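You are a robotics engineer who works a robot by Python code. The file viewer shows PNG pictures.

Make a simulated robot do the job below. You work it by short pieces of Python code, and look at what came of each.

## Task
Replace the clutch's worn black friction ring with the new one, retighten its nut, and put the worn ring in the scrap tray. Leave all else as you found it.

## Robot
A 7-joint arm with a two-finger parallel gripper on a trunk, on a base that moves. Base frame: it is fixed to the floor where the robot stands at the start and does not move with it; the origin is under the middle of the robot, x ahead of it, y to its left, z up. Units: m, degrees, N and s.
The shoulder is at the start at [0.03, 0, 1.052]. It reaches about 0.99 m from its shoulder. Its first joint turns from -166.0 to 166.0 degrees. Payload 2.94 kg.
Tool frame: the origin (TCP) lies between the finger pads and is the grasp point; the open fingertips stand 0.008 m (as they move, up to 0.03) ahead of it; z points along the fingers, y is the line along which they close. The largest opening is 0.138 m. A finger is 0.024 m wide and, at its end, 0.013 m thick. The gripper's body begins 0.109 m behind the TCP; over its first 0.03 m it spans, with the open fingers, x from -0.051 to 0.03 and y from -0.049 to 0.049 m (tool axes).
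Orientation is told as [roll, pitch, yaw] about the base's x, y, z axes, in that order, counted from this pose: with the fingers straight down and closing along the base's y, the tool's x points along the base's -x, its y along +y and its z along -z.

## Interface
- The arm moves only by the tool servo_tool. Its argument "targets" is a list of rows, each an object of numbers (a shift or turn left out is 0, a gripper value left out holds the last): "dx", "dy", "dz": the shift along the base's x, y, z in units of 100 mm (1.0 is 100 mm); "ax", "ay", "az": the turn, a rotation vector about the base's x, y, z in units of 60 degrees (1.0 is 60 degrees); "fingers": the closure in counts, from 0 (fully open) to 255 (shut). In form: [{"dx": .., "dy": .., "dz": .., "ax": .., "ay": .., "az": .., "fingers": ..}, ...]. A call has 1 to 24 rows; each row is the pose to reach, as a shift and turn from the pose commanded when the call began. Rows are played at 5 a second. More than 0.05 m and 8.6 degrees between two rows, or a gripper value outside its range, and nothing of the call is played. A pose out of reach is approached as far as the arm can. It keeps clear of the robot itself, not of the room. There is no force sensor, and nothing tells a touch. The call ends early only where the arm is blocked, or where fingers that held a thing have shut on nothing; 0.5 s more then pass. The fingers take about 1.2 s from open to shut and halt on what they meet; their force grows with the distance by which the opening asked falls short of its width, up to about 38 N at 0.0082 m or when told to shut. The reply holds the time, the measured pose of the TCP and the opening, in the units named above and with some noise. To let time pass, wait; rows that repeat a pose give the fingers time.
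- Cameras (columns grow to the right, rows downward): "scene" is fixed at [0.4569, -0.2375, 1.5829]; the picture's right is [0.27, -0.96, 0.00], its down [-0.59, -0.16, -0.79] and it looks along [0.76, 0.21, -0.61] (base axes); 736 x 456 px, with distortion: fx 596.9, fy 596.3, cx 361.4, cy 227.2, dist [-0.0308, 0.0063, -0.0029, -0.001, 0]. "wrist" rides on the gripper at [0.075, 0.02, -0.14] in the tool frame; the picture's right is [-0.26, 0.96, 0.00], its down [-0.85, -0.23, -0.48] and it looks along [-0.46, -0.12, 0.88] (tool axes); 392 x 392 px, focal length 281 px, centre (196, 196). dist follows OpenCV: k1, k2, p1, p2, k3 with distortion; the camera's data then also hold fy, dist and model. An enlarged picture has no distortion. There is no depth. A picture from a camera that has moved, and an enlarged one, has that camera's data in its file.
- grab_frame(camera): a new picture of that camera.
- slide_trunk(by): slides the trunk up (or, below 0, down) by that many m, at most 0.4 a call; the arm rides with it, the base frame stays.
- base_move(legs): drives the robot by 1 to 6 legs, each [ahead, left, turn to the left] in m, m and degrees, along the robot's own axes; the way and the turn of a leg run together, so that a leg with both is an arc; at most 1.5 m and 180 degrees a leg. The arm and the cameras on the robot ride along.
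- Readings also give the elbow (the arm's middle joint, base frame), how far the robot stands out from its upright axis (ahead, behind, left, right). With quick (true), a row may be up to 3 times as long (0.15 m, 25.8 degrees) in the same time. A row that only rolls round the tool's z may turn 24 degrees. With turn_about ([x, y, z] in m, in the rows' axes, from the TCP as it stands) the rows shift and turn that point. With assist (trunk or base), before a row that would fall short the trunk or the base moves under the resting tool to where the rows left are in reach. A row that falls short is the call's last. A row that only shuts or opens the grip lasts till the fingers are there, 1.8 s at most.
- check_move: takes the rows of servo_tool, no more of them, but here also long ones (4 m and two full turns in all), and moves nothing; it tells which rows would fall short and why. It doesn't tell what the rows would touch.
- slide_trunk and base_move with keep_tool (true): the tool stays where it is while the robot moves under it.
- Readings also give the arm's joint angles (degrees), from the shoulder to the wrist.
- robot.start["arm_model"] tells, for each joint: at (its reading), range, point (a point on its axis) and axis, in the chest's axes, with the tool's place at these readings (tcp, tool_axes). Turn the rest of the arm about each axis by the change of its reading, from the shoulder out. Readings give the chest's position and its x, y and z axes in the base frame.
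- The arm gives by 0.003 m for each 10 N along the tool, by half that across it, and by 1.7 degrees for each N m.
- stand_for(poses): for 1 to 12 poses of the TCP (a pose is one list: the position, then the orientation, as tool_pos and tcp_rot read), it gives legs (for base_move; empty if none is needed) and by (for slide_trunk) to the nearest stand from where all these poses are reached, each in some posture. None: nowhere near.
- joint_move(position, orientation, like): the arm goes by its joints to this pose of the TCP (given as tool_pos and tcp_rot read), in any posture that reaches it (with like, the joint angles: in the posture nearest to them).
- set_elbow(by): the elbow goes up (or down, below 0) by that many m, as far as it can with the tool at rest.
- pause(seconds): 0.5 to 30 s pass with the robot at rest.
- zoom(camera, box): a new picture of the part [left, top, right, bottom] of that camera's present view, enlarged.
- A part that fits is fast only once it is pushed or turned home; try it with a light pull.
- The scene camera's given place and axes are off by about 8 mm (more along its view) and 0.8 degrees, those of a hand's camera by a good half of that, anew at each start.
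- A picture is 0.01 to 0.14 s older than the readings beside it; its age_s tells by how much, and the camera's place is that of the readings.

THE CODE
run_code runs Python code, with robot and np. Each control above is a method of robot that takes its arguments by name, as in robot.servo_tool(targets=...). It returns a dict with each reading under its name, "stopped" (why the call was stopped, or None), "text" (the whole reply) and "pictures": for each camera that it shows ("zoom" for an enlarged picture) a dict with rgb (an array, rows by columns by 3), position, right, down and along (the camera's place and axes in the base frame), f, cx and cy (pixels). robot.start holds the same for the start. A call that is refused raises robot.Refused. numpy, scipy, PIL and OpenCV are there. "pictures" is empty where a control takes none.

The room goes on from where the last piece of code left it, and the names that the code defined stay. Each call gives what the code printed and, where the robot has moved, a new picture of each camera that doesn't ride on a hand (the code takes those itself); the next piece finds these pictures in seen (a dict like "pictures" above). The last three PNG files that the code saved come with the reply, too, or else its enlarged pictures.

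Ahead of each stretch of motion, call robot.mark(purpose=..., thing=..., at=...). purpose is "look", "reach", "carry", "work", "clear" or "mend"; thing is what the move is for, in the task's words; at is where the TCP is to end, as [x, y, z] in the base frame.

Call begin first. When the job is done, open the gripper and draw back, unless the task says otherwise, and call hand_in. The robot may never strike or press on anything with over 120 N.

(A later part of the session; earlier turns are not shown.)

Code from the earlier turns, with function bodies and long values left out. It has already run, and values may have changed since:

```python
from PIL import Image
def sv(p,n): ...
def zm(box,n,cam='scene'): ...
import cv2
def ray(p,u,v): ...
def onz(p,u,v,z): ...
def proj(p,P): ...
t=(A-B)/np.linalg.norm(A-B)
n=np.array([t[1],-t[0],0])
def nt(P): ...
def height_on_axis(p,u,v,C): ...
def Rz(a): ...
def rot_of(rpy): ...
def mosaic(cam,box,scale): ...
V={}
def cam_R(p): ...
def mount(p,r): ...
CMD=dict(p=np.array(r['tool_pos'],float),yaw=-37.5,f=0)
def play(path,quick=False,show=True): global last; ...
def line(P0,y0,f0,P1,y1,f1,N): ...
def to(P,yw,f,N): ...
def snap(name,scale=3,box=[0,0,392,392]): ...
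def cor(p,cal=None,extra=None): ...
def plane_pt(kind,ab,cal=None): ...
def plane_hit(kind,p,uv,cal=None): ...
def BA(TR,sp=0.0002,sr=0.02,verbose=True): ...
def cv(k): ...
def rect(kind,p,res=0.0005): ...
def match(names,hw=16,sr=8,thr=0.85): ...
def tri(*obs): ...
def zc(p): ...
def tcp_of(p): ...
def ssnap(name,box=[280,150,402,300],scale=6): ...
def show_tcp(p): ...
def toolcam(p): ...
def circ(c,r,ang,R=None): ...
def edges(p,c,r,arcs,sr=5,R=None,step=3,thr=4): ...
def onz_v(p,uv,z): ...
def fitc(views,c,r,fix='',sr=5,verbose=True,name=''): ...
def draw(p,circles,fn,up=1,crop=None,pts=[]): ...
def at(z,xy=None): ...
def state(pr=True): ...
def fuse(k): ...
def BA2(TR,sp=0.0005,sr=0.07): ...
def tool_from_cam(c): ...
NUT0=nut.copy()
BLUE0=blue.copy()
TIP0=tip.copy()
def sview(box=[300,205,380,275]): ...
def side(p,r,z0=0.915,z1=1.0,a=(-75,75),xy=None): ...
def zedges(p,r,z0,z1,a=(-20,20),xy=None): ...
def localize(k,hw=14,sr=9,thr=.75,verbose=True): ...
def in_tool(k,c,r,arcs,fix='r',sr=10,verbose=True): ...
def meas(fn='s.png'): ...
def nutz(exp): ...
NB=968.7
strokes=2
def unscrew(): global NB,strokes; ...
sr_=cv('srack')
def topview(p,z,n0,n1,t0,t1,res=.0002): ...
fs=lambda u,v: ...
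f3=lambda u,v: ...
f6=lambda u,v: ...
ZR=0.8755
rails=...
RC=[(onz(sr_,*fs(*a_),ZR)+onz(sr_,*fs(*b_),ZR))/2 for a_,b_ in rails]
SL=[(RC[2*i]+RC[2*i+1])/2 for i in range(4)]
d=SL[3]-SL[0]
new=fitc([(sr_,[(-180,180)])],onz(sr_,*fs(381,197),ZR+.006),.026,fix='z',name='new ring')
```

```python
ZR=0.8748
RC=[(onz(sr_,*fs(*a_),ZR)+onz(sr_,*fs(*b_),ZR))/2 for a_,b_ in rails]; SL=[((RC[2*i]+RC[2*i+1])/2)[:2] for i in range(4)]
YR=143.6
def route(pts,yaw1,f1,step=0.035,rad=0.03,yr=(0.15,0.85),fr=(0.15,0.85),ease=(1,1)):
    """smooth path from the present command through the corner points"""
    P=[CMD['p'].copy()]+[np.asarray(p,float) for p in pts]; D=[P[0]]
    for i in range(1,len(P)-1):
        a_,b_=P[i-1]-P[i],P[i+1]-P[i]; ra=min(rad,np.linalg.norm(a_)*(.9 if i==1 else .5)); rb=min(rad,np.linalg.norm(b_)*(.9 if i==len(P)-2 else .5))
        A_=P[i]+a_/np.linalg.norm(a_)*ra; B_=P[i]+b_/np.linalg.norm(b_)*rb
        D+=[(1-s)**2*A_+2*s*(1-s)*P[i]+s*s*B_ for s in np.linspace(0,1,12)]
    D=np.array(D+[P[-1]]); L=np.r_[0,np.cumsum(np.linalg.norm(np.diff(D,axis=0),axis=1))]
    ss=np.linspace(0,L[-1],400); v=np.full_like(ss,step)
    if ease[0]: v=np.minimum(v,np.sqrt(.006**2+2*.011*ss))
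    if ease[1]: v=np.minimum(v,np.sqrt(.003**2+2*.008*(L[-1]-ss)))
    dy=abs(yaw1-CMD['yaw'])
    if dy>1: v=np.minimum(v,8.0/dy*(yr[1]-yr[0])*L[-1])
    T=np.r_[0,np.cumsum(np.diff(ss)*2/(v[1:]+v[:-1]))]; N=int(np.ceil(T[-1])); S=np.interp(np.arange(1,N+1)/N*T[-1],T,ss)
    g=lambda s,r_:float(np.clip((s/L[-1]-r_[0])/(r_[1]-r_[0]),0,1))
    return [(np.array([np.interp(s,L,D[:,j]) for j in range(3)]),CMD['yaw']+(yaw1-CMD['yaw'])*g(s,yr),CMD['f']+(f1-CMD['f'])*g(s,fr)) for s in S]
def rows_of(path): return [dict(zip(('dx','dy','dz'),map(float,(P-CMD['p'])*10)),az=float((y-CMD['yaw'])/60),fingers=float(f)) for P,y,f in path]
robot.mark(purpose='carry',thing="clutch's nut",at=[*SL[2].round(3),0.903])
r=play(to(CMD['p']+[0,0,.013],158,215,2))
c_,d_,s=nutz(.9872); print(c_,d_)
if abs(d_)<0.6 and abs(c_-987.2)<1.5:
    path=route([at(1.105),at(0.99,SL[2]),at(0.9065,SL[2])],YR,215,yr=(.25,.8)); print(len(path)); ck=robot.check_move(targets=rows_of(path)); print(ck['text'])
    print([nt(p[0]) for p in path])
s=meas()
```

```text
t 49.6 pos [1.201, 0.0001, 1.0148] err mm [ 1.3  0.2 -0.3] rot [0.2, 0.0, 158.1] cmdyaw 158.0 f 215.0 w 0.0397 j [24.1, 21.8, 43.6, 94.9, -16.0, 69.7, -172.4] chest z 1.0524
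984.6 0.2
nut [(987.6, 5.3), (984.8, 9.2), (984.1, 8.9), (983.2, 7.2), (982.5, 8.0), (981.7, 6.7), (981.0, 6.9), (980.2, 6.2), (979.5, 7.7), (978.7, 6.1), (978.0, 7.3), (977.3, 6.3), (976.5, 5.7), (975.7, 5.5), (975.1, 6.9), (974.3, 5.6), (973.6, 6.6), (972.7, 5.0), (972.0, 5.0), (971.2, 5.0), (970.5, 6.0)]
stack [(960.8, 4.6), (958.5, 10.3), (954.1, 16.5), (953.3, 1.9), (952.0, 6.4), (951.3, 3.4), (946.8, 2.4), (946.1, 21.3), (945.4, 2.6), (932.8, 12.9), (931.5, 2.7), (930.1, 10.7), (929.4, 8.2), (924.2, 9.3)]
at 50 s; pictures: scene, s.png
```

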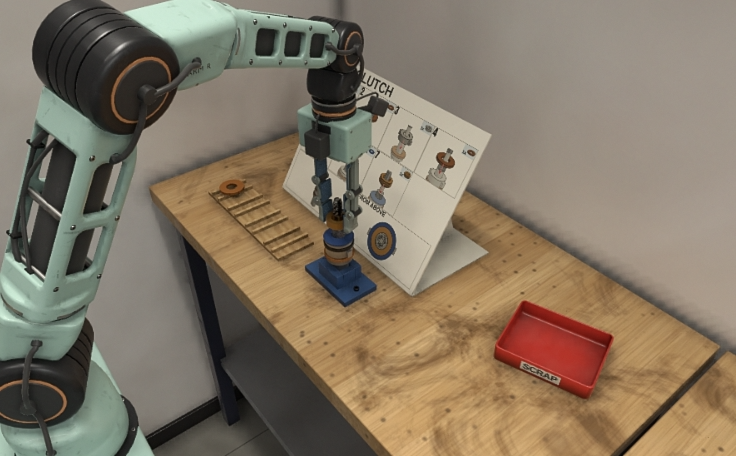

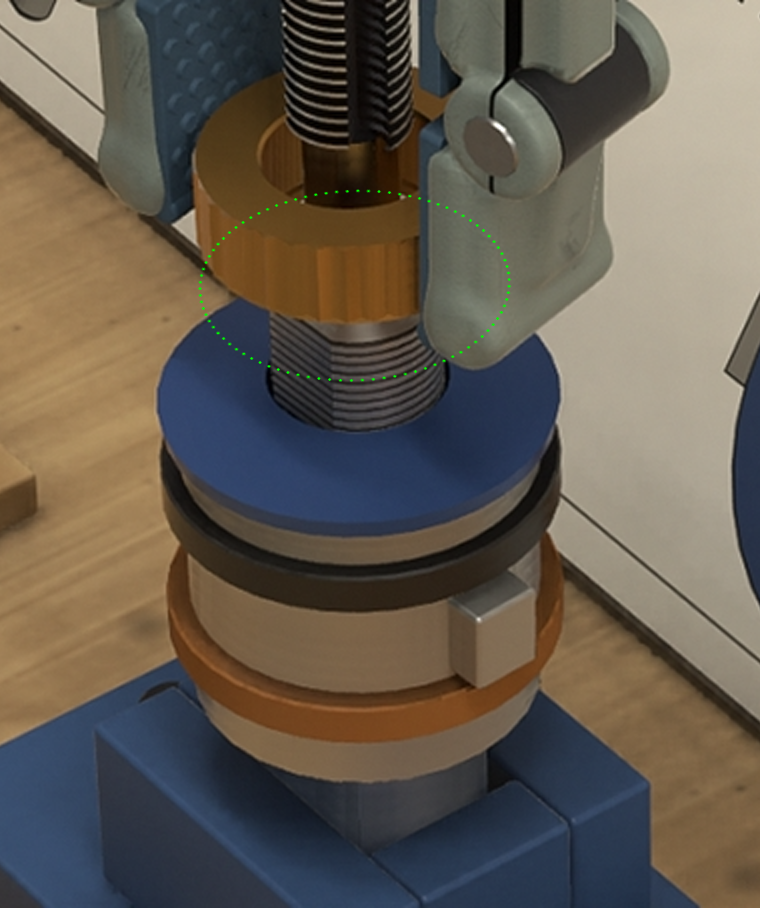

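```python
path=route([at(1.105),at(0.97,SL[2]),at(0.9035,SL[2])],YR,215,step=.042,yr=(.25,.8)); print(len(path)); ck=robot.check_move(targets=rows_of(path)); print(ck['text'])
r=play(path)
snap('w9f'); P_,R_=localize('w9f'); print('vs slot',(P_[:2]-SL[2])*1000); sv(V['w9f'],'w.png')
s=sview([215,175,295,245]); print(zedges(s,.0196,.868,.895,xy=P_[:2])); draw(s,[[*SL[2],ZR,.0196]],'s.png',2)
```

```text
15
every row is in reach
t 52.8 pos [1.3519, 0.2402, 0.9066] err mm [-0.3 -0.2  2.6] rot [0.1, 0.3, 143.5] cmdyaw 143.6 f 215.0 w 0.0397 j [-14.3, 44.5, 40.9, 80.2, -30.3, 66.3, -121.8] chest z 1.0536
w9f n 157 med px 0.63 tcp [1351.98  237.77  907.15] -cmd [-0.23 -2.63  3.15] tips-axis [152.84 238.4 ] [  0.09   0.27 143.53]
vs slot [ 0.26532635 -2.02550402]
[(890.8, 1.3), (878.7, 4.4), (876.5, 1.2), (868.8, 3.7)]
at 53 s; pictures: scene, w.png, s.png
```

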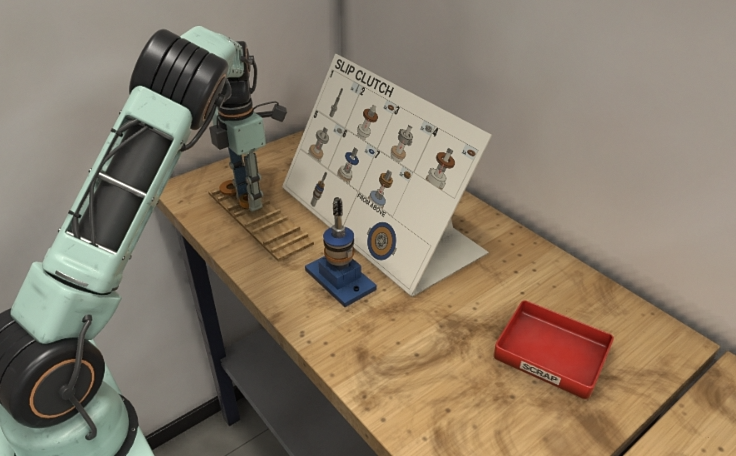

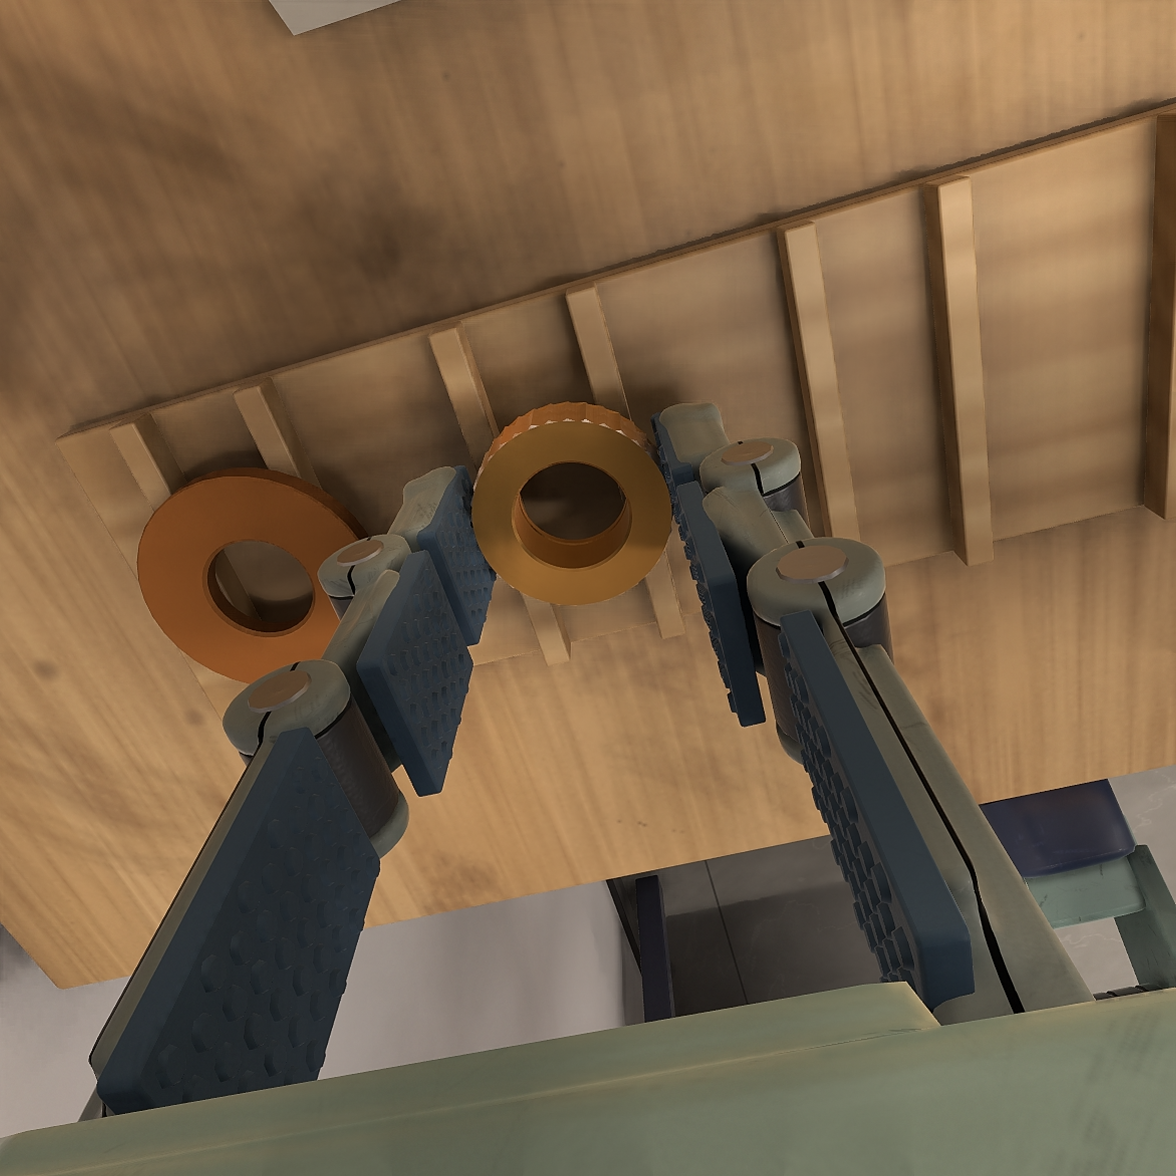

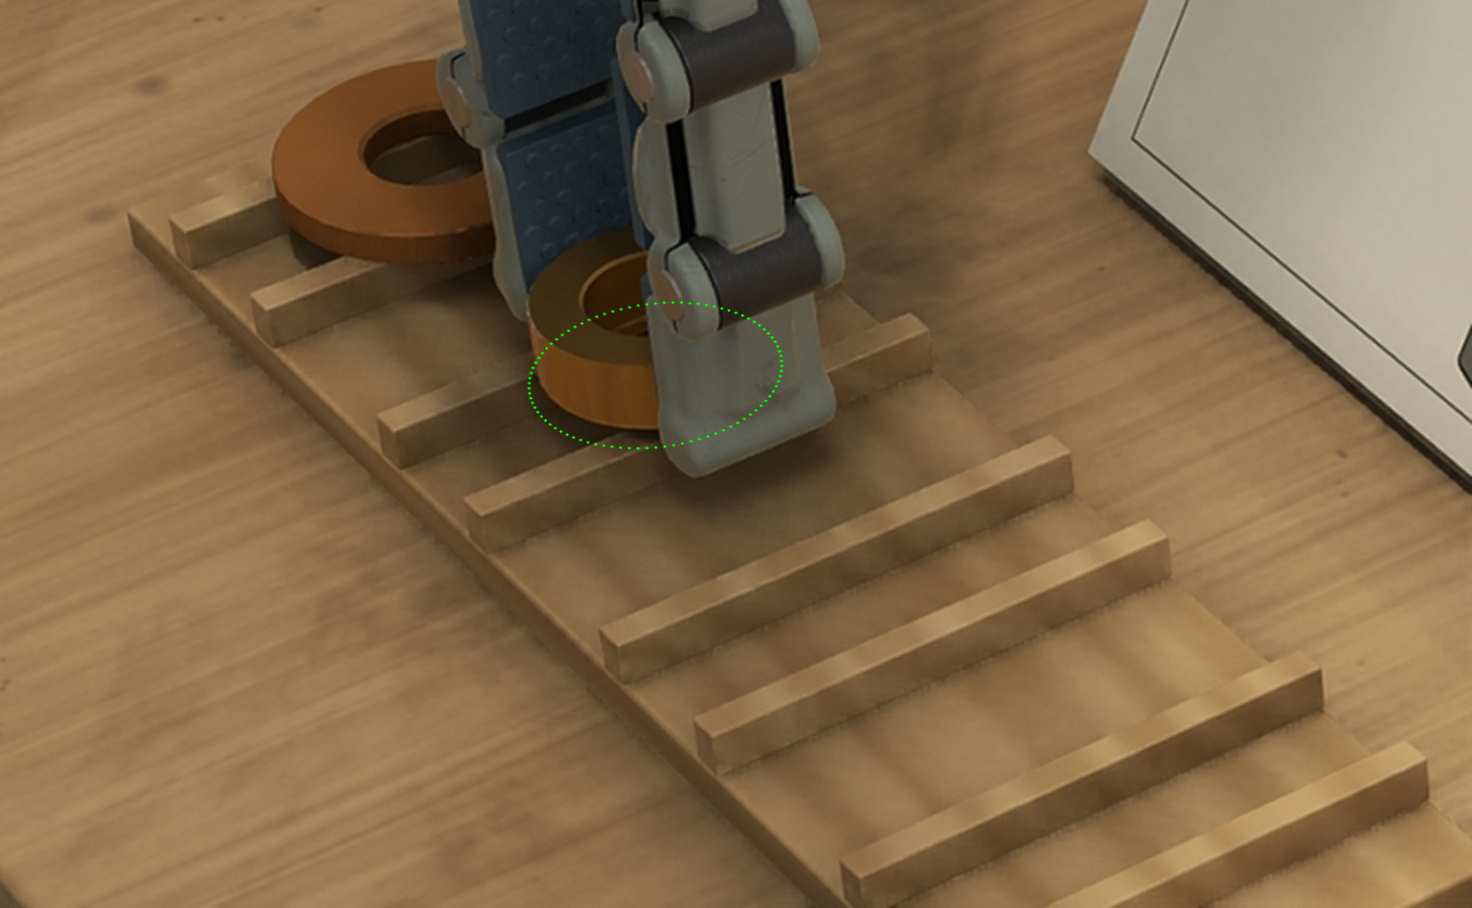

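```python
P=CMD['p']+[0,.001,-.0036]
r=play([(P,YR,215),(P,YR,160)])
robot.mark(purpose='reach',thing="clutch's blue spring",at=[1.199,-0.001,0.984])
path=route([at(0.97,SL[2]),at(1.105),at(0.9855)],YR,135,step=.045,fr=(.15,.5)); print(len(path))
r=play(path)
snap('w10f'); P_,R_=localize('w10f'); sv(snap('w10',4,[100,70,296,266]),'w.png')
x=in_tool('w10',[0,0,.9606-P_[2]],BLUE0[3],[(-135,-60),(60,135)],fix='zr')
s=meas()
```

```text
t 53.6 pos [1.3509, 0.2427, 0.8996] err mm [-1.3  1.3 -0.8] rot [0.1, 0.3, 143.5] cmdyaw 143.6 f 160 w 0.0514 j [-14.5, 44.7, 40.7, 80.8, -30.5, 65.4, -121.4] chest z 1.0534
15
t 57.0 pos [1.2012, 0.0005, 0.9855] err mm [ 1.5  0.6 -0.5] rot [0.0, 0.2, 143.3] cmdyaw 143.6 f 135.0 w 0.0645 j [24.1, 23.6, 43.7, 97.9, -17.7, 65.6, -156.4] chest z 1.0535
w10f n 653 med px 0.79 tcp [1200.23   -0.6   985.98] -cmd [ 0.51 -0.46 -0.02] tips-axis [1.01 0.14] [  0.    -0.   143.43]
w10 [  0.23   0.77 -25.38  25.89] n 52 med 0.038
nut [(998.5, 1.6), (990.3, 1.8), (987.9, 5.8), (987.2, 1.4), (984.8, 14.7), (984.0, 6.0), (983.1, 5.7), (982.4, 6.2), (981.7, 5.5), (981.0, 4.9), (980.2, 4.6), (979.5, 5.8), (978.7, 5.5), (978.0, 6.4), (977.2, 3.8), (976.5, 3.9), (975.7, 3.8), (975.0, 5.3), (974.3, 4.6), (973.6, 5.2), (972.8, 4.6), (972.0, 4.1), (971.2, 3.2), (970.5, 7.3)]
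stack [(960.8, 2.6), (958.5, 10.6), (956.8, 1.0), (954.1, 17.0), (953.3, 1.6), (952.0, 5.8), (951.3, 2.4), (946.8, 2.4), (946.1, 21.8), (945.4, 2.7), (932.8, 13.3), (931.5, 2.2), (930.1, 10.2), (929.4, 6.8), (924.2, 9.7)]
at 57 s; pictures: scene, w.png, s.png
```

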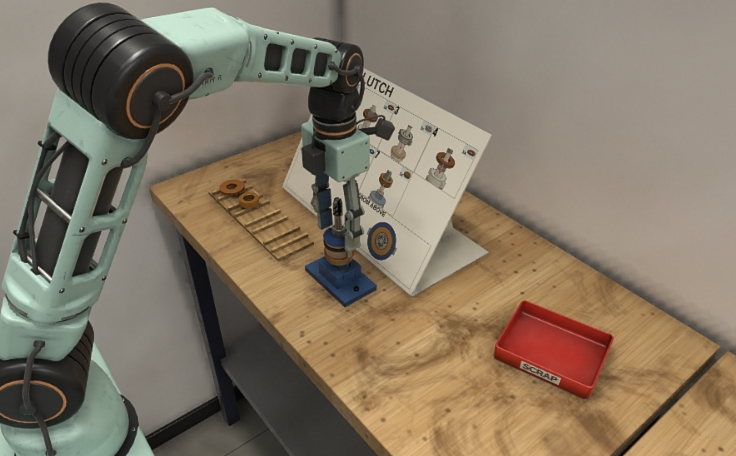

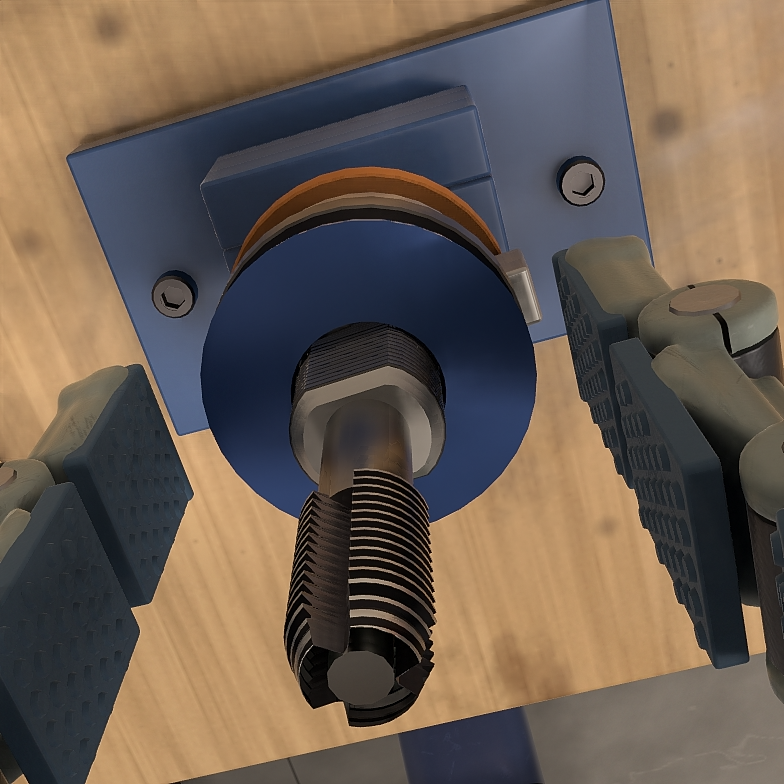

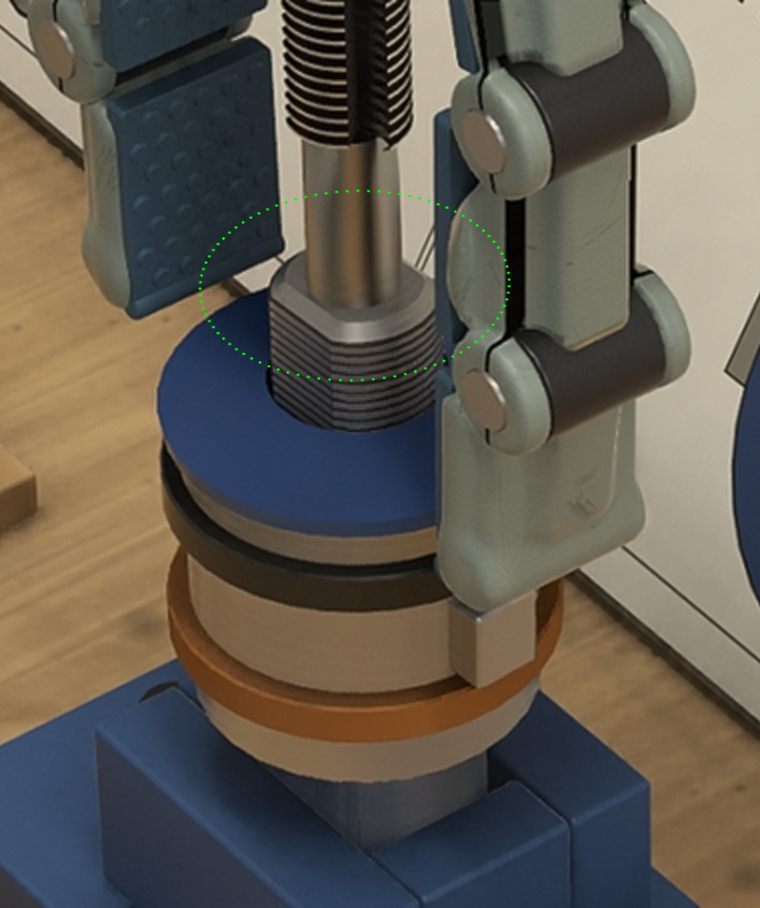

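```python
def w_of(x): return Rz(np.radians(CMD['yaw']))@np.array([x[0],x[1],0])
P=CMD['p']+w_of(x)+[0,0,-.0023]
r=play([(P,YR,146),(P,YR,178)])
snap('w11',4,[100,70,296,266]); x=in_tool('w11',[0,0,-.023],BLUE0[3],[(-140,-60),(60,140)],fix='r'); in_tool('w11',x[:3]+[0,0,.0737],TIP0[3],[(-180,180)],fix='z'); sv(V['w11'],'w0.png')
robot.mark(purpose='carry',thing="clutch's blue spring",at=[*SL[1].round(3),0.9])
r=play([(P+[0,0,z],YR,178) for z in (.004,.011,.022)])
snap('w12',4,[100,70,296,266]); x=in_tool('w12',x[:3],BLUE0[3],[(-140,-60),(60,140)],fix='r'); sv(V['w12'],'w.png')
s=meas()
```

```text
t 57.7 pos [1.1999, -0.0005, 0.9848] err mm [0.8 0.1 1.1] rot [-0.1, 0.2, 143.4] cmdyaw 143.6 f 178 w 0.0519 j [24.1, 23.8, 43.6, 97.8, -17.7, 65.5, -156.4] chest z 1.0535
w11 [  1.09  -0.09 -24.54  25.89] n 47 med 0.041
w11 [ 0.98  0.02 49.16  3.26] n 115 med 0.028
t 58.8 pos [1.1999, -0.0015, 1.0059] err mm [ 0.8 -0.9  0.2] rot [-0.1, 0.2, 143.4] cmdyaw 143.6 f 178 w 0.0519 j [24.7, 22.4, 44.2, 96.0, -16.6, 68.3, -157.4] chest z 1.0534
w12 [  1.18  -0.12 -24.68  25.89] n 49 med 0.046
nut [(997.7, 1.4), (990.3, 4.5), (975.6, 2.8), (973.3, 6.6), (972.8, 9.5), (972.1, 9.6), (971.3, 10.3), (970.7, 10.0), (969.9, 8.6), (969.2, 10.0), (968.4, 9.2), (967.7, 9.7), (966.0, 1.5), (964.7, 3.3)]
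stack [(961.1, 17.8), (960.3, 15.1), (959.5, 1.4), (954.1, 18.3), (953.3, 2.0), (952.0, 4.9), (951.3, 2.9), (946.8, 2.4), (946.1, 21.5), (945.4, 2.4), (932.8, 13.0), (931.5, 2.6), (930.1, 10.2), (929.4, 7.5), (924.2, 9.5)]
at 59 s; pictures: scene, w0.png, w.png, s.png
```

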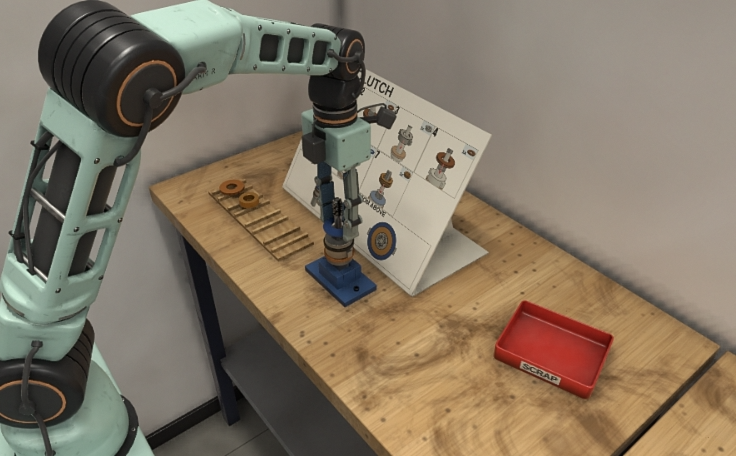

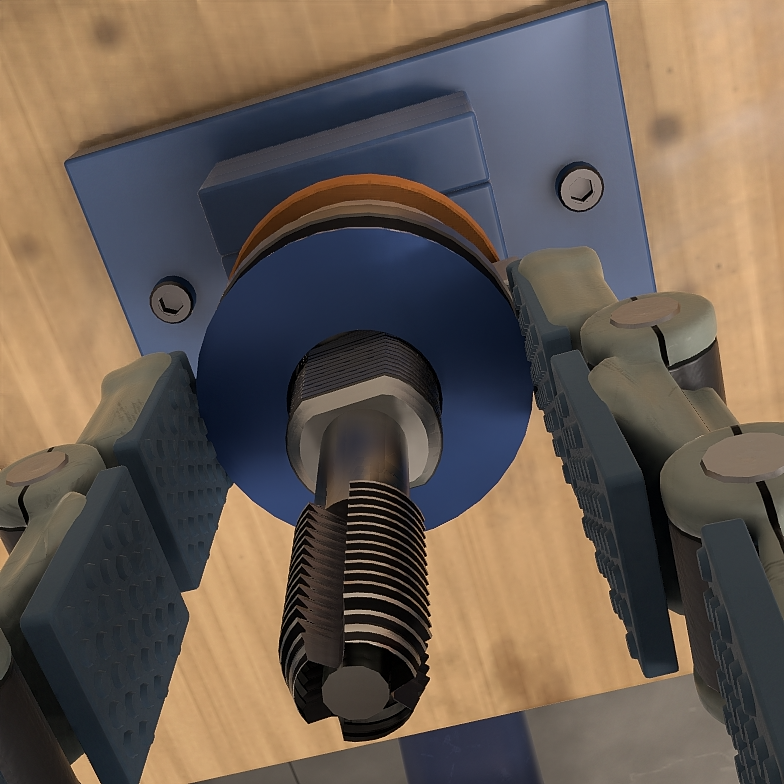

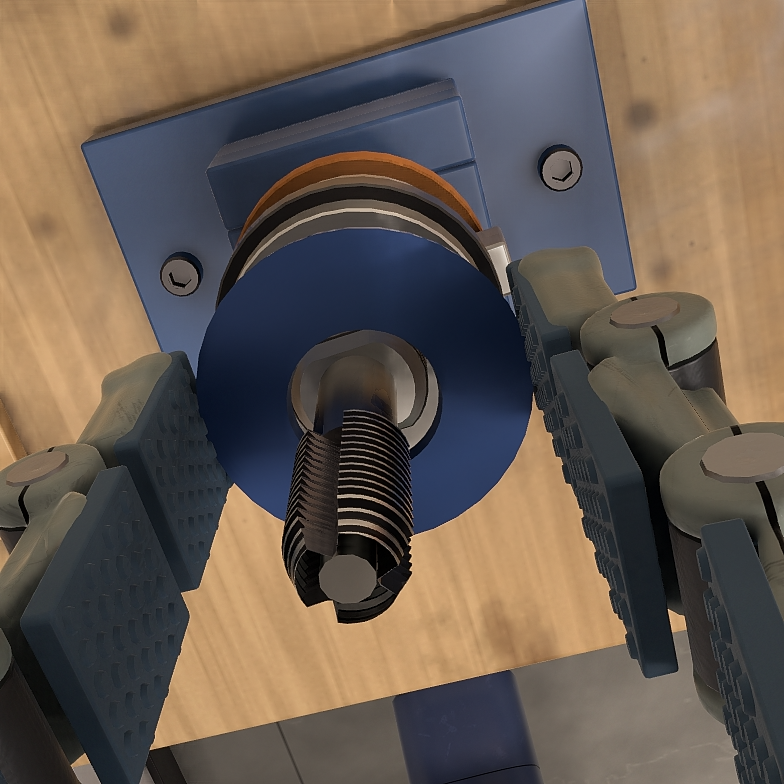

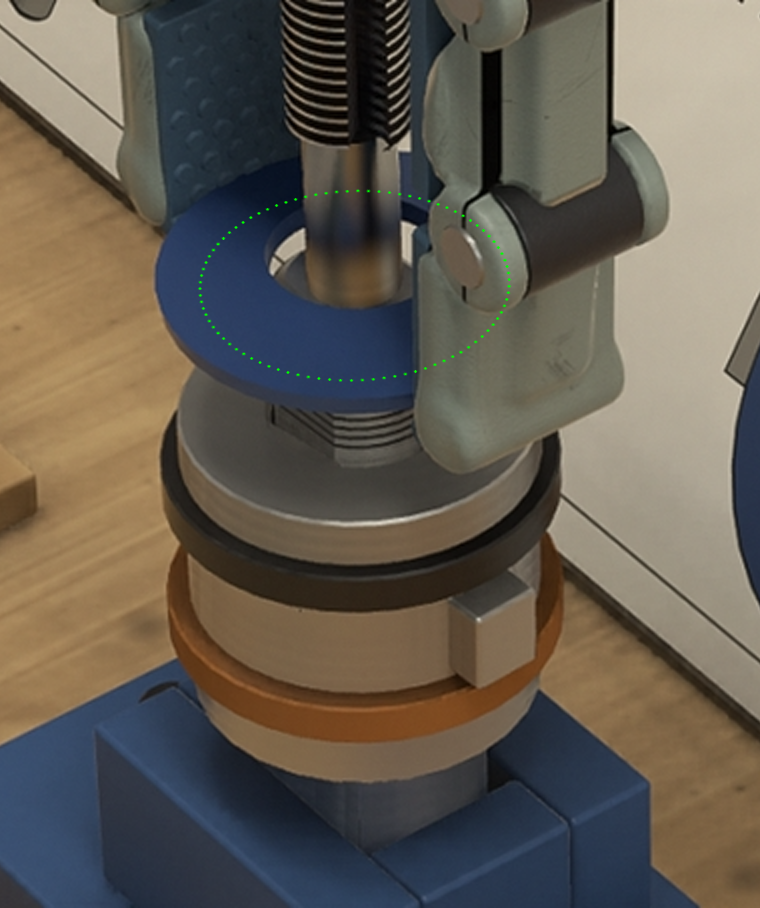

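```python
up=CMD['p'].copy(); up[2]=1.105
path=route([up,at(0.98,SL[1])-w_of([.001,0]),at(0.9008,SL[1])-w_of([.001,0])],YR,178,step=.042); print(len(path))
r=play(path)
snap('w13f'); P_,R_=localize('w13f'); print('vs slot',(P_[:2]-SL[1])*1000); sv(V['w13f'],'w.png')
s=sview([225,185,305,255]); print(zedges(s,.0259,.868,.895,(-40,-5),xy=P_[:2]+w_of([.001,0])[:2])); draw(s,[[*SL[1],ZR,.0259]],'s.png',2)
```

```text
14
t 61.9 pos [1.3117, 0.1832, 0.9024] err mm [ 0.  -0.3  1.1] rot [-0.1, 0.2, 143.3] cmdyaw 143.6 f 178.0 w 0.0519 j [-4.5, 39.2, 42.4, 90.6, -29.0, 61.5, -126.4] chest z 1.0514
w13f n 152 med px 0.96 tcp [1311.2   181.57  902.7 ] -cmd [-0.46 -1.95  1.4 ] tips-axis [112.01 182.31] [ -0.04   0.07 143.52]
vs slot [ 0.84719682 -1.94136965]
[(892.6, 1.5), (878.4, 3.6), (876.1, 7.8)]
at 62 s; pictures: scene, w.png, s.png
```

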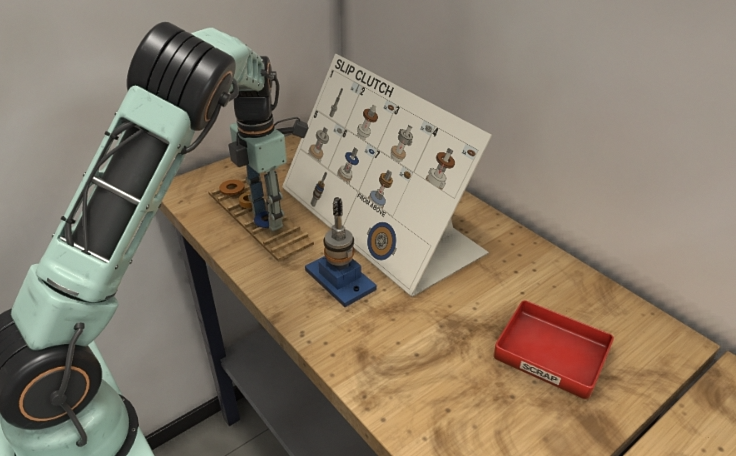

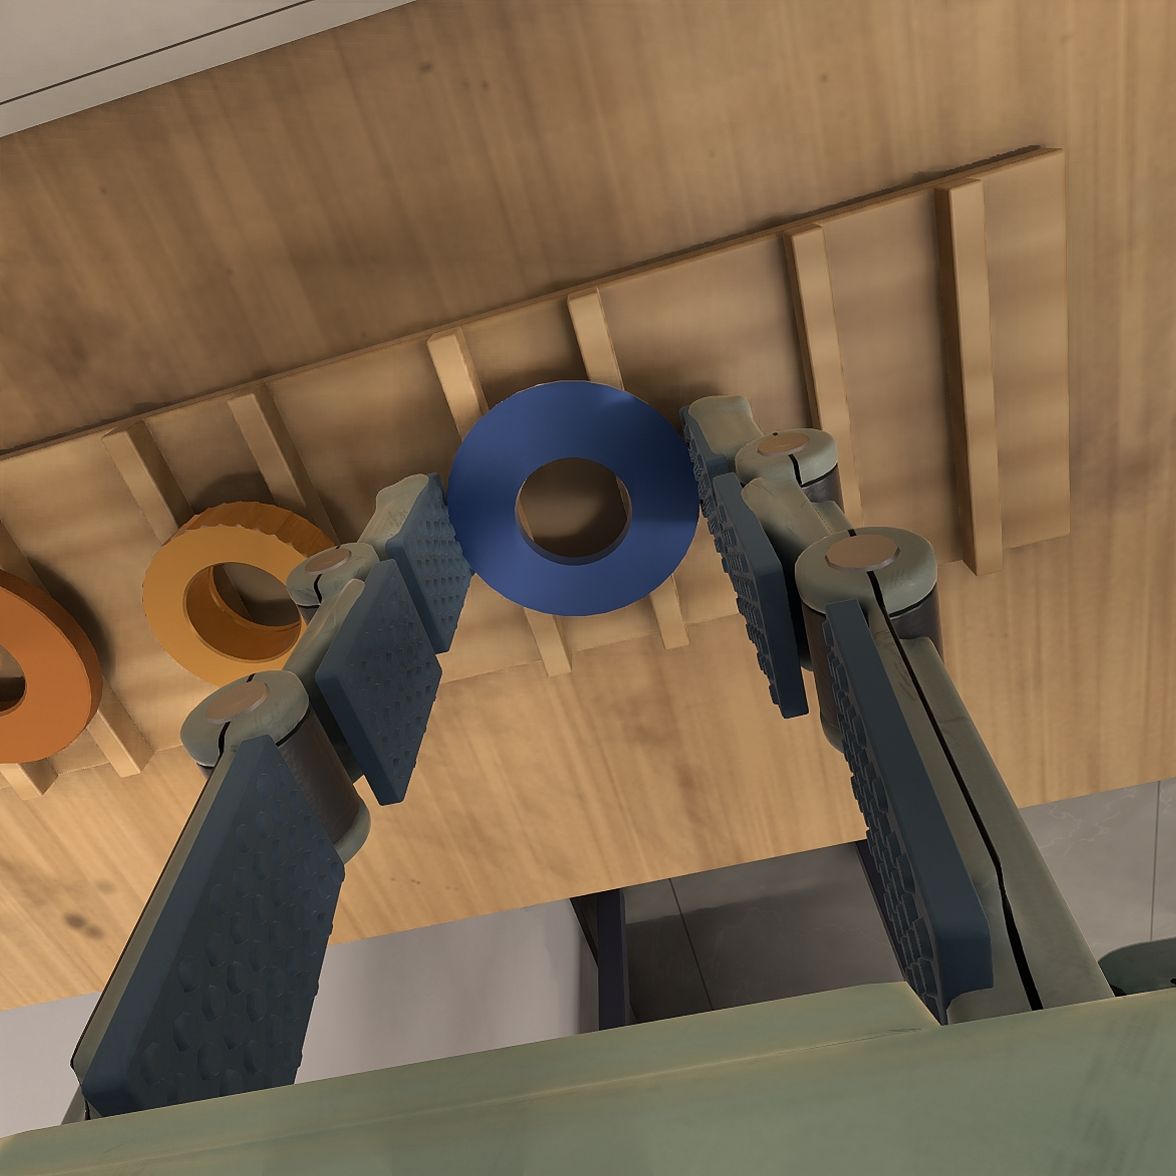

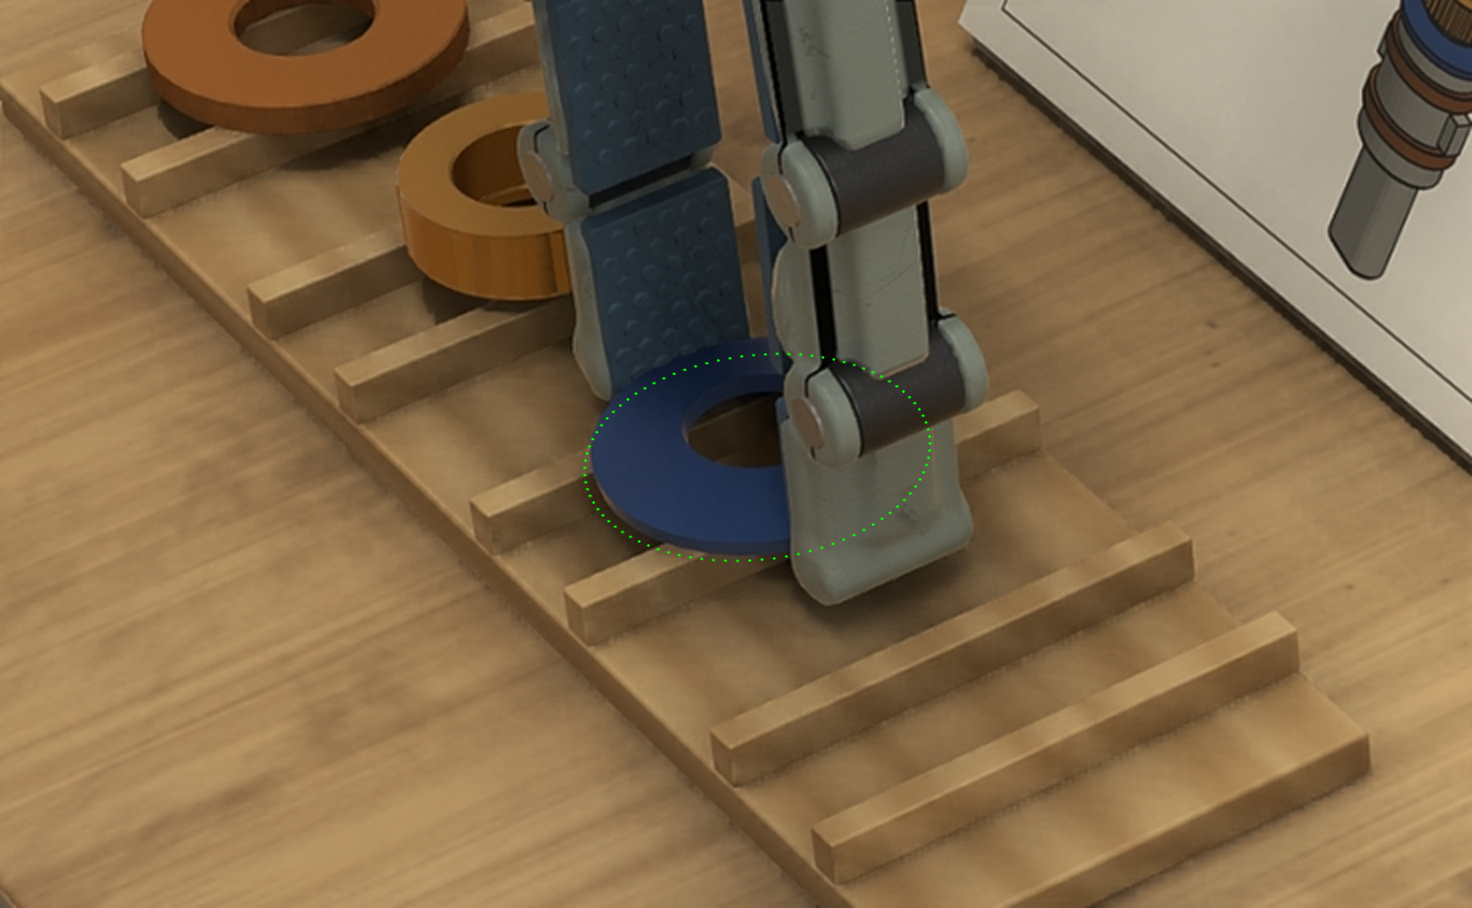

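```python
P=CMD['p']+[0,.0005,-.0012]
r=play([(P,YR,178),(P,YR,144)]); P_SPRING=P.copy()
robot.mark(purpose='reach',thing="clutch's steel washer",at=[1.199,-0.001,0.982])
path=route([P+[0,0,.08],at(1.105),at(0.9828)+[-.0005,0,0]],YR,144,step=.045); print(len(path))
r=play(path)
snap('w14f'); P_,R_=localize('w14f'); sv(snap('w14',4,[100,70,296,266]),'w.png')
x=in_tool('w14',[0,0,.959-P_[2]],.0228,[(-135,-90),(90,135)],fix='z',sr=7); xt=in_tool('w14',[x[0],x[1],1.0343-P_[2]],TIP0[3],[(-180,180)],fix='z')
s=meas(); print(zedges(s,.023,.945,.966,(-40,-5)))
```

```text
t 62.8 pos [1.3117, 0.1833, 0.8988] err mm [ 0.  -0.7 -1.3] rot [-0.1, 0.2, 143.3] cmdyaw 143.6 f 144 w 0.0603 j [-4.5, 39.4, 42.3, 90.8, -29.2, 61.2, -126.3] chest z 1.0513
14
t 66.0 pos [1.2018, -0.0004, 0.9832] err mm [ 2.6 -0.3 -0.1] rot [-0.1, 0.2, 143.4] cmdyaw 143.6 f 144.0 w 0.0603 j [24.9, 24.1, 44.8, 98.1, -18.4, 65.3, -155.8] chest z 1.0513
w14f n 676 med px 0.7 tcp [1200.38   -0.97  982.33] -cmd [ 1.16 -0.83 -0.97] tips-axis [ 1.17 -0.22] [ -0.04  -0.   143.47]
w14 [  0.2    0.55 -23.33  23.11] n 29 med 0.035
w14 [ 0.32  0.6  51.97  3.25] n 113 med 0.03
nut [(998.6, 1.6), (990.3, 1.8), (987.9, 5.5), (987.2, 1.4), (984.8, 13.8), (984.0, 8.0), (983.1, 7.4), (982.4, 8.4), (981.7, 7.6), (981.0, 7.8), (980.2, 8.1), (979.5, 8.9), (978.7, 7.9), (978.0, 9.0), (977.2, 6.7), (976.5, 7.0), (975.7, 8.0), (975.1, 8.5), (974.3, 7.7), (973.6, 8.7), (972.8, 8.2), (972.1, 7.9), (971.3, 7.6), (970.6, 7.8), (969.9, 6.8), (969.2, 7.6), (968.3, 8.2), (967.7, 8.5), (965.0, 2.1)]
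stack [(961.1, 15.7), (960.3, 15.5), (957.0, 1.0), (954.1, 18.2), (953.3, 2.0), (952.0, 4.6), (951.3, 2.8), (946.8, 2.4), (946.1, 21.6), (945.4, 2.4), (932.8, 13.2), (931.5, 2.1), (930.1, 10.1), (929.4, 6.8), (924.2, 9.8)]
[(958.6, 15.0), (957.9, 13.6), (951.5, 19.5), (950.8, 2.5), (949.5, 3.3), (948.7, 1.8)]
at 66 s; pictures: scene, w.png, s.png
```

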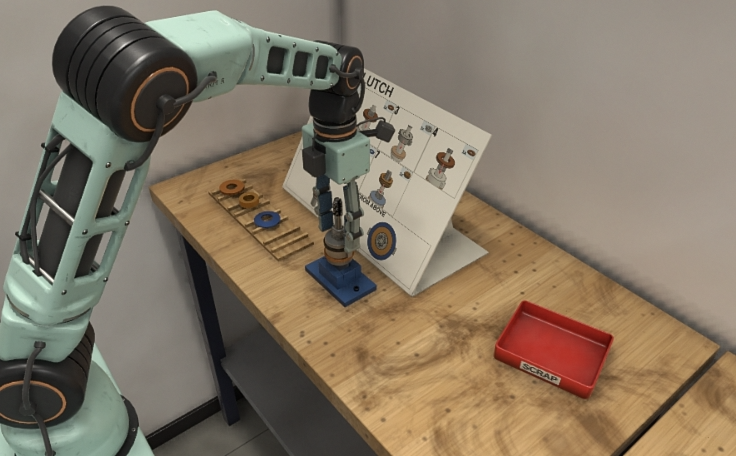

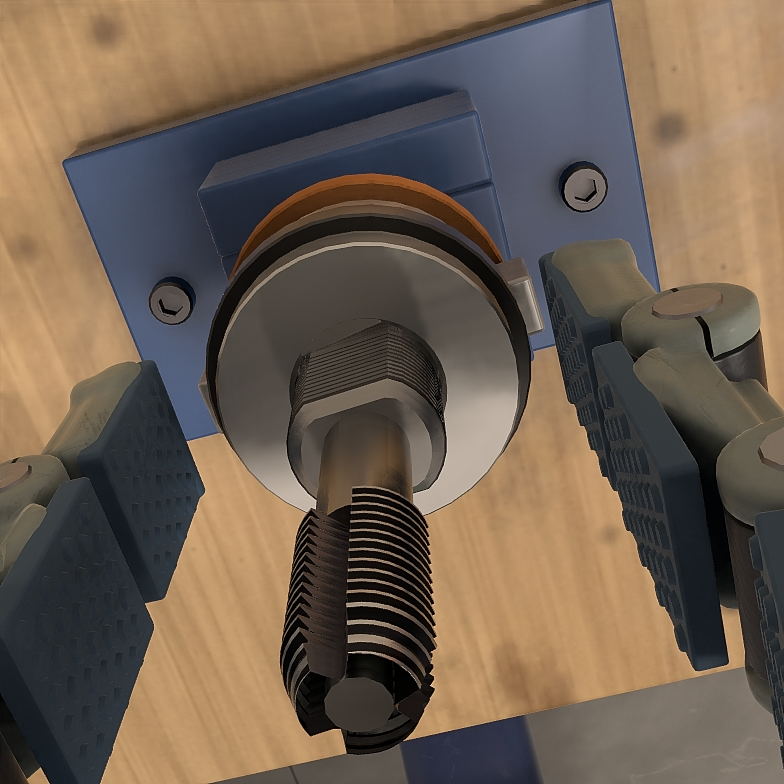

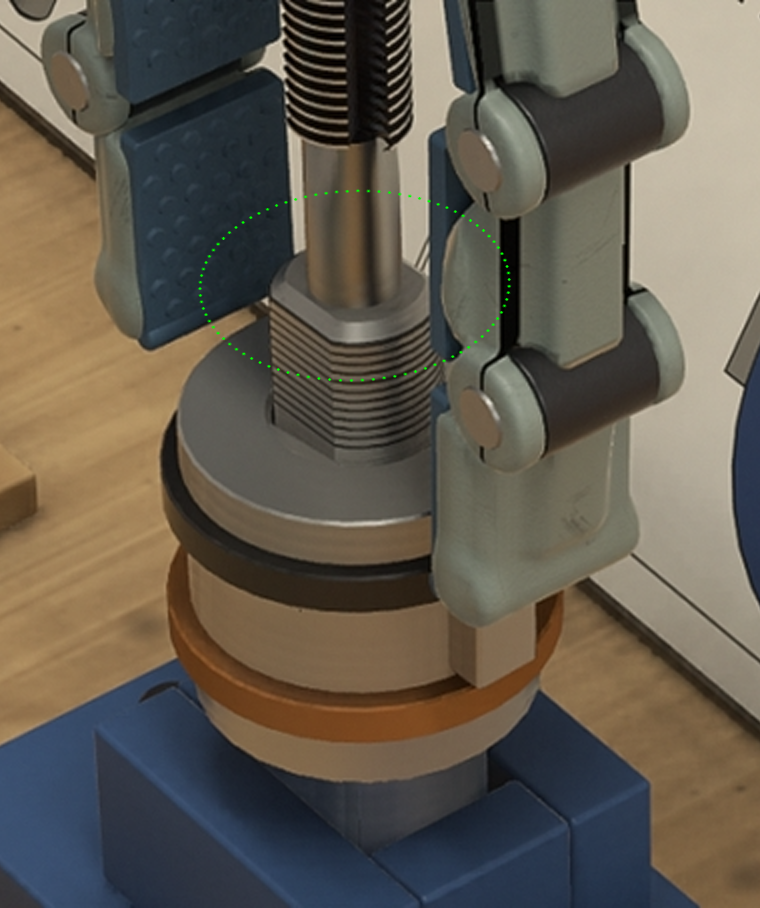

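```python
P=CMD['p']+w_of([0,.0005])
r=play([(P,YR,189)])
snap('w15',4,[100,70,296,266]); x=in_tool('w15',[0,0,-.0233],.023,[(-135,-90),(90,135)],fix='z',sr=7); sv(V['w15'],'w0.png')
robot.mark(purpose='carry',thing="clutch's steel washer",at=[*SL[0].round(3),0.905])
r=play([(P+[0,0,z],YR,189) for z in (.004,.011,.020,.029)])
snap('w16',4,[100,70,296,266]); x=in_tool('w16',x[:3],.023,[(-135,-90),(90,135)],fix='z'); sv(V['w16'],'w.png')
s=meas()
```

```text
t 66.8 pos [1.2005, -0.0013, 0.9834] err mm [ 1.6 -0.8  0.1] rot [-0.1, 0.2, 143.4] cmdyaw 143.6 f 189 w 0.0455 j [25.1, 24.1, 44.8, 98.0, -18.3, 65.4, -156.1] chest z 1.0513
w15 [ -0.04   0.21 -23.3   22.74] n 32 med 0.034
t 68.0 pos [1.2, 0.0005, 1.0117] err mm [ 1.1  1.  -0.6] rot [-0.1, 0.2, 143.4] cmdyaw 143.6 f 189 w 0.0455 j [25.7, 22.2, 45.6, 95.4, -16.7, 69.4, -157.2] chest z 1.0513
w16 [  0.     0.18 -23.3   22.72] n 30 med 0.036
nut [(997.1, 1.1), (994.6, 1.4), (992.7, 1.3), (984.7, 1.2), (984.0, 22.3), (983.3, 18.5), (982.5, 1.7), (977.0, 12.2), (976.4, 7.5), (975.7, 10.5), (975.1, 9.7), (974.3, 8.8), (973.6, 7.9), (972.8, 6.8), (972.1, 6.2), (971.3, 6.6), (970.6, 7.1), (969.9, 6.3), (969.2, 6.5), (968.3, 5.3), (967.6, 5.6)]
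stack [(963.0, 1.6), (961.3, 3.4), (960.6, 6.1), (958.5, 5.8), (957.7, 10.5), (957.0, 1.5), (954.8, 18.3), (954.0, 19.6), (953.2, 1.4), (952.0, 4.6), (951.3, 3.1), (946.8, 2.4), (946.1, 21.3), (945.4, 2.6), (932.8, 12.6), (931.5, 2.4), (930.1, 10.1), (929.4, 7.4), (924.1, 9.3)]
at 68 s; pictures: scene, w0.png, w.png, s.png
```

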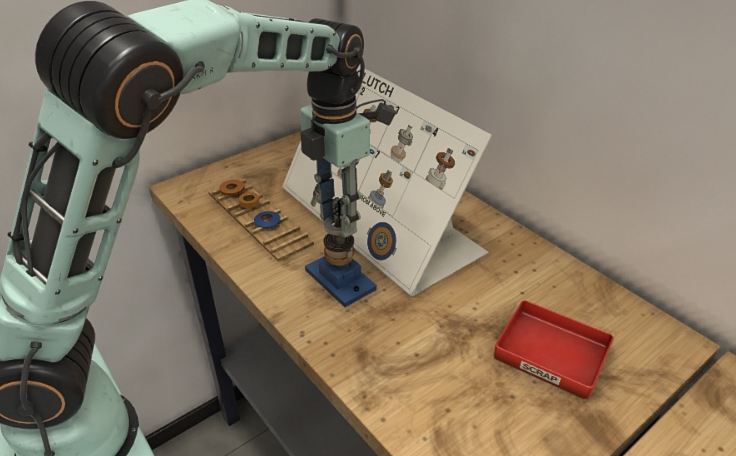

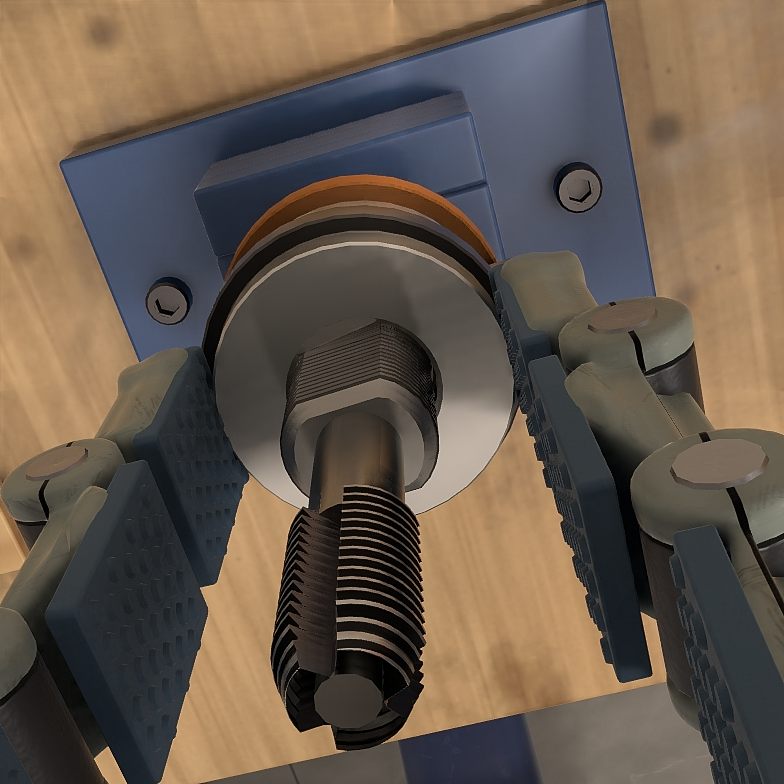

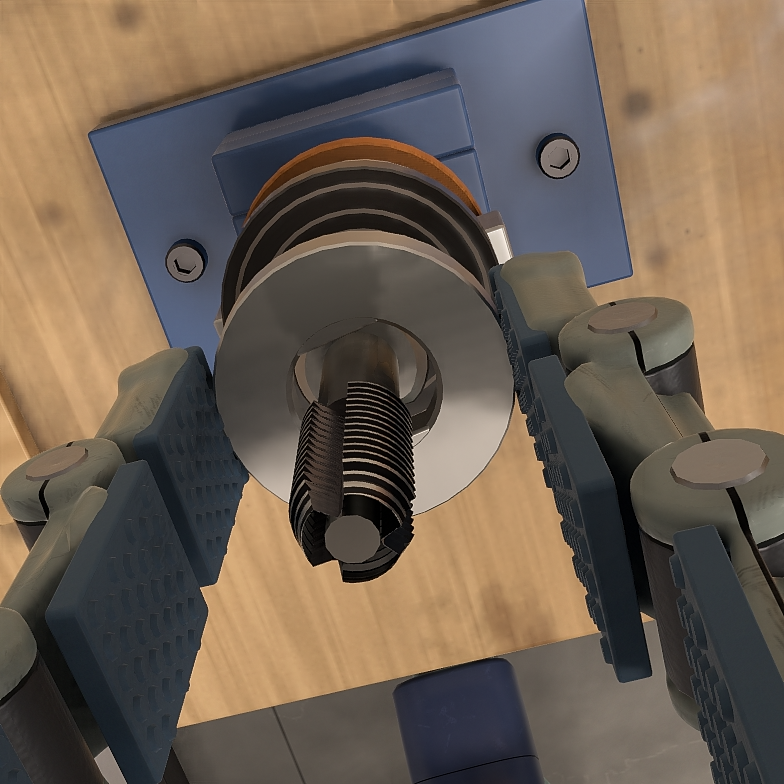

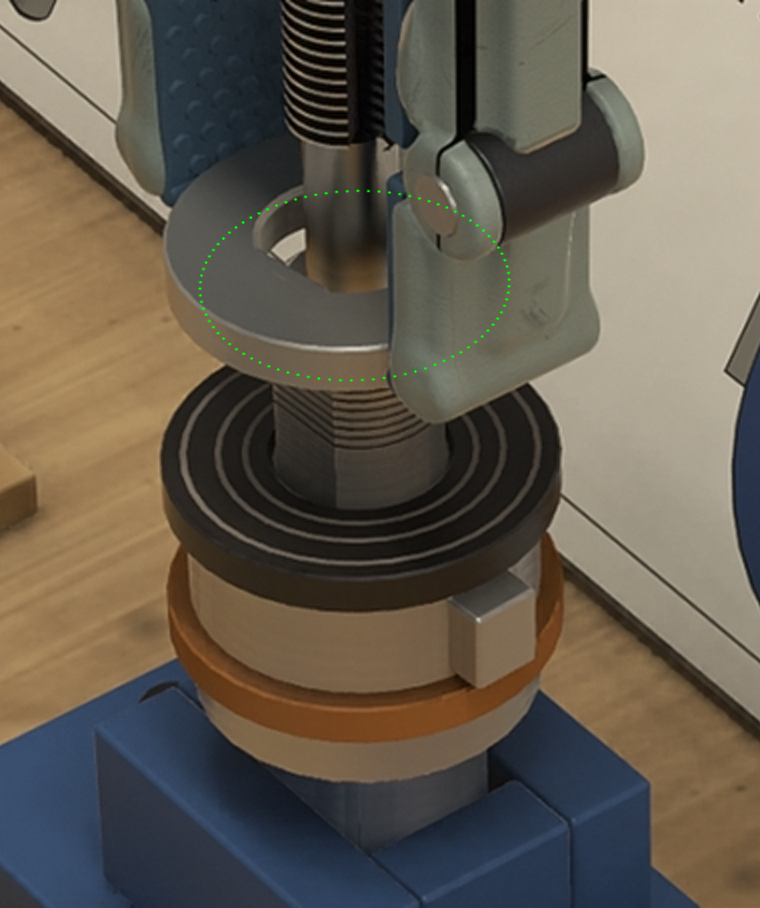

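```python
xt=in_tool('w16',[0,0,1.0343-1.0113],TIP0[3],[(-180,180)],fix='zr',sr=9)
up=CMD['p'].copy(); up[2]=1.107
path=route([up,at(1.035,SL[0])+[0,.001,0],at(0.9045,SL[0])+[0,.001,0]],YR,189,step=.036); print(len(path))
r=play(path)
snap('w17f'); P_,R_=localize('w17f'); print('vs slot',(P_[:2]-SL[0])*1000); sv(snap('w17',6,[140,110,250,220]),'w.png')
s=sview([250,205,330,275]); print(zedges(s,.023,.868,.895,(-40,-5),xy=P_[:2])); draw(s,[[*SL[0],ZR,.023]],'s.png',2)
s=sview(); print('lug',zedges(s,.029,.925,.95,(37,45)))
```

```text
w16 [-1.14 -0.31 23.    3.27] n 119 med 0.058
14
t 71.1 pos [1.2707, 0.1303, 0.9072] err mm [1.3 1.3 2.2] rot [-0.1, 0.1, 143.3] cmdyaw 143.6 f 189.0 w 0.0455 j [4.4, 33.8, 42.7, 98.4, -26.3, 58.2, -133.4] chest z 1.0514
w17f n 170 med px 1.58 tcp [1269.61  128.9   907.64] -cmd [ 0.16 -0.11  2.64] tips-axis [ 70.42 129.63] [ -0.02   0.07 143.51]
vs slot [0.66055779 1.49321075]
[(893.0, 1.2), (891.2, 2.7), (882.8, 1.5), (882.2, 14.5), (881.4, 10.4), (875.1, 8.1), (874.3, 2.4)]
lug [(949.7, 12.5), (949.0, 3.6), (946.2, 1.3), (944.4, 15.2), (943.6, 6.9), (932.2, 12.3), (927.9, 9.7)]
at 71 s; pictures: scene, w.png, s.png
```

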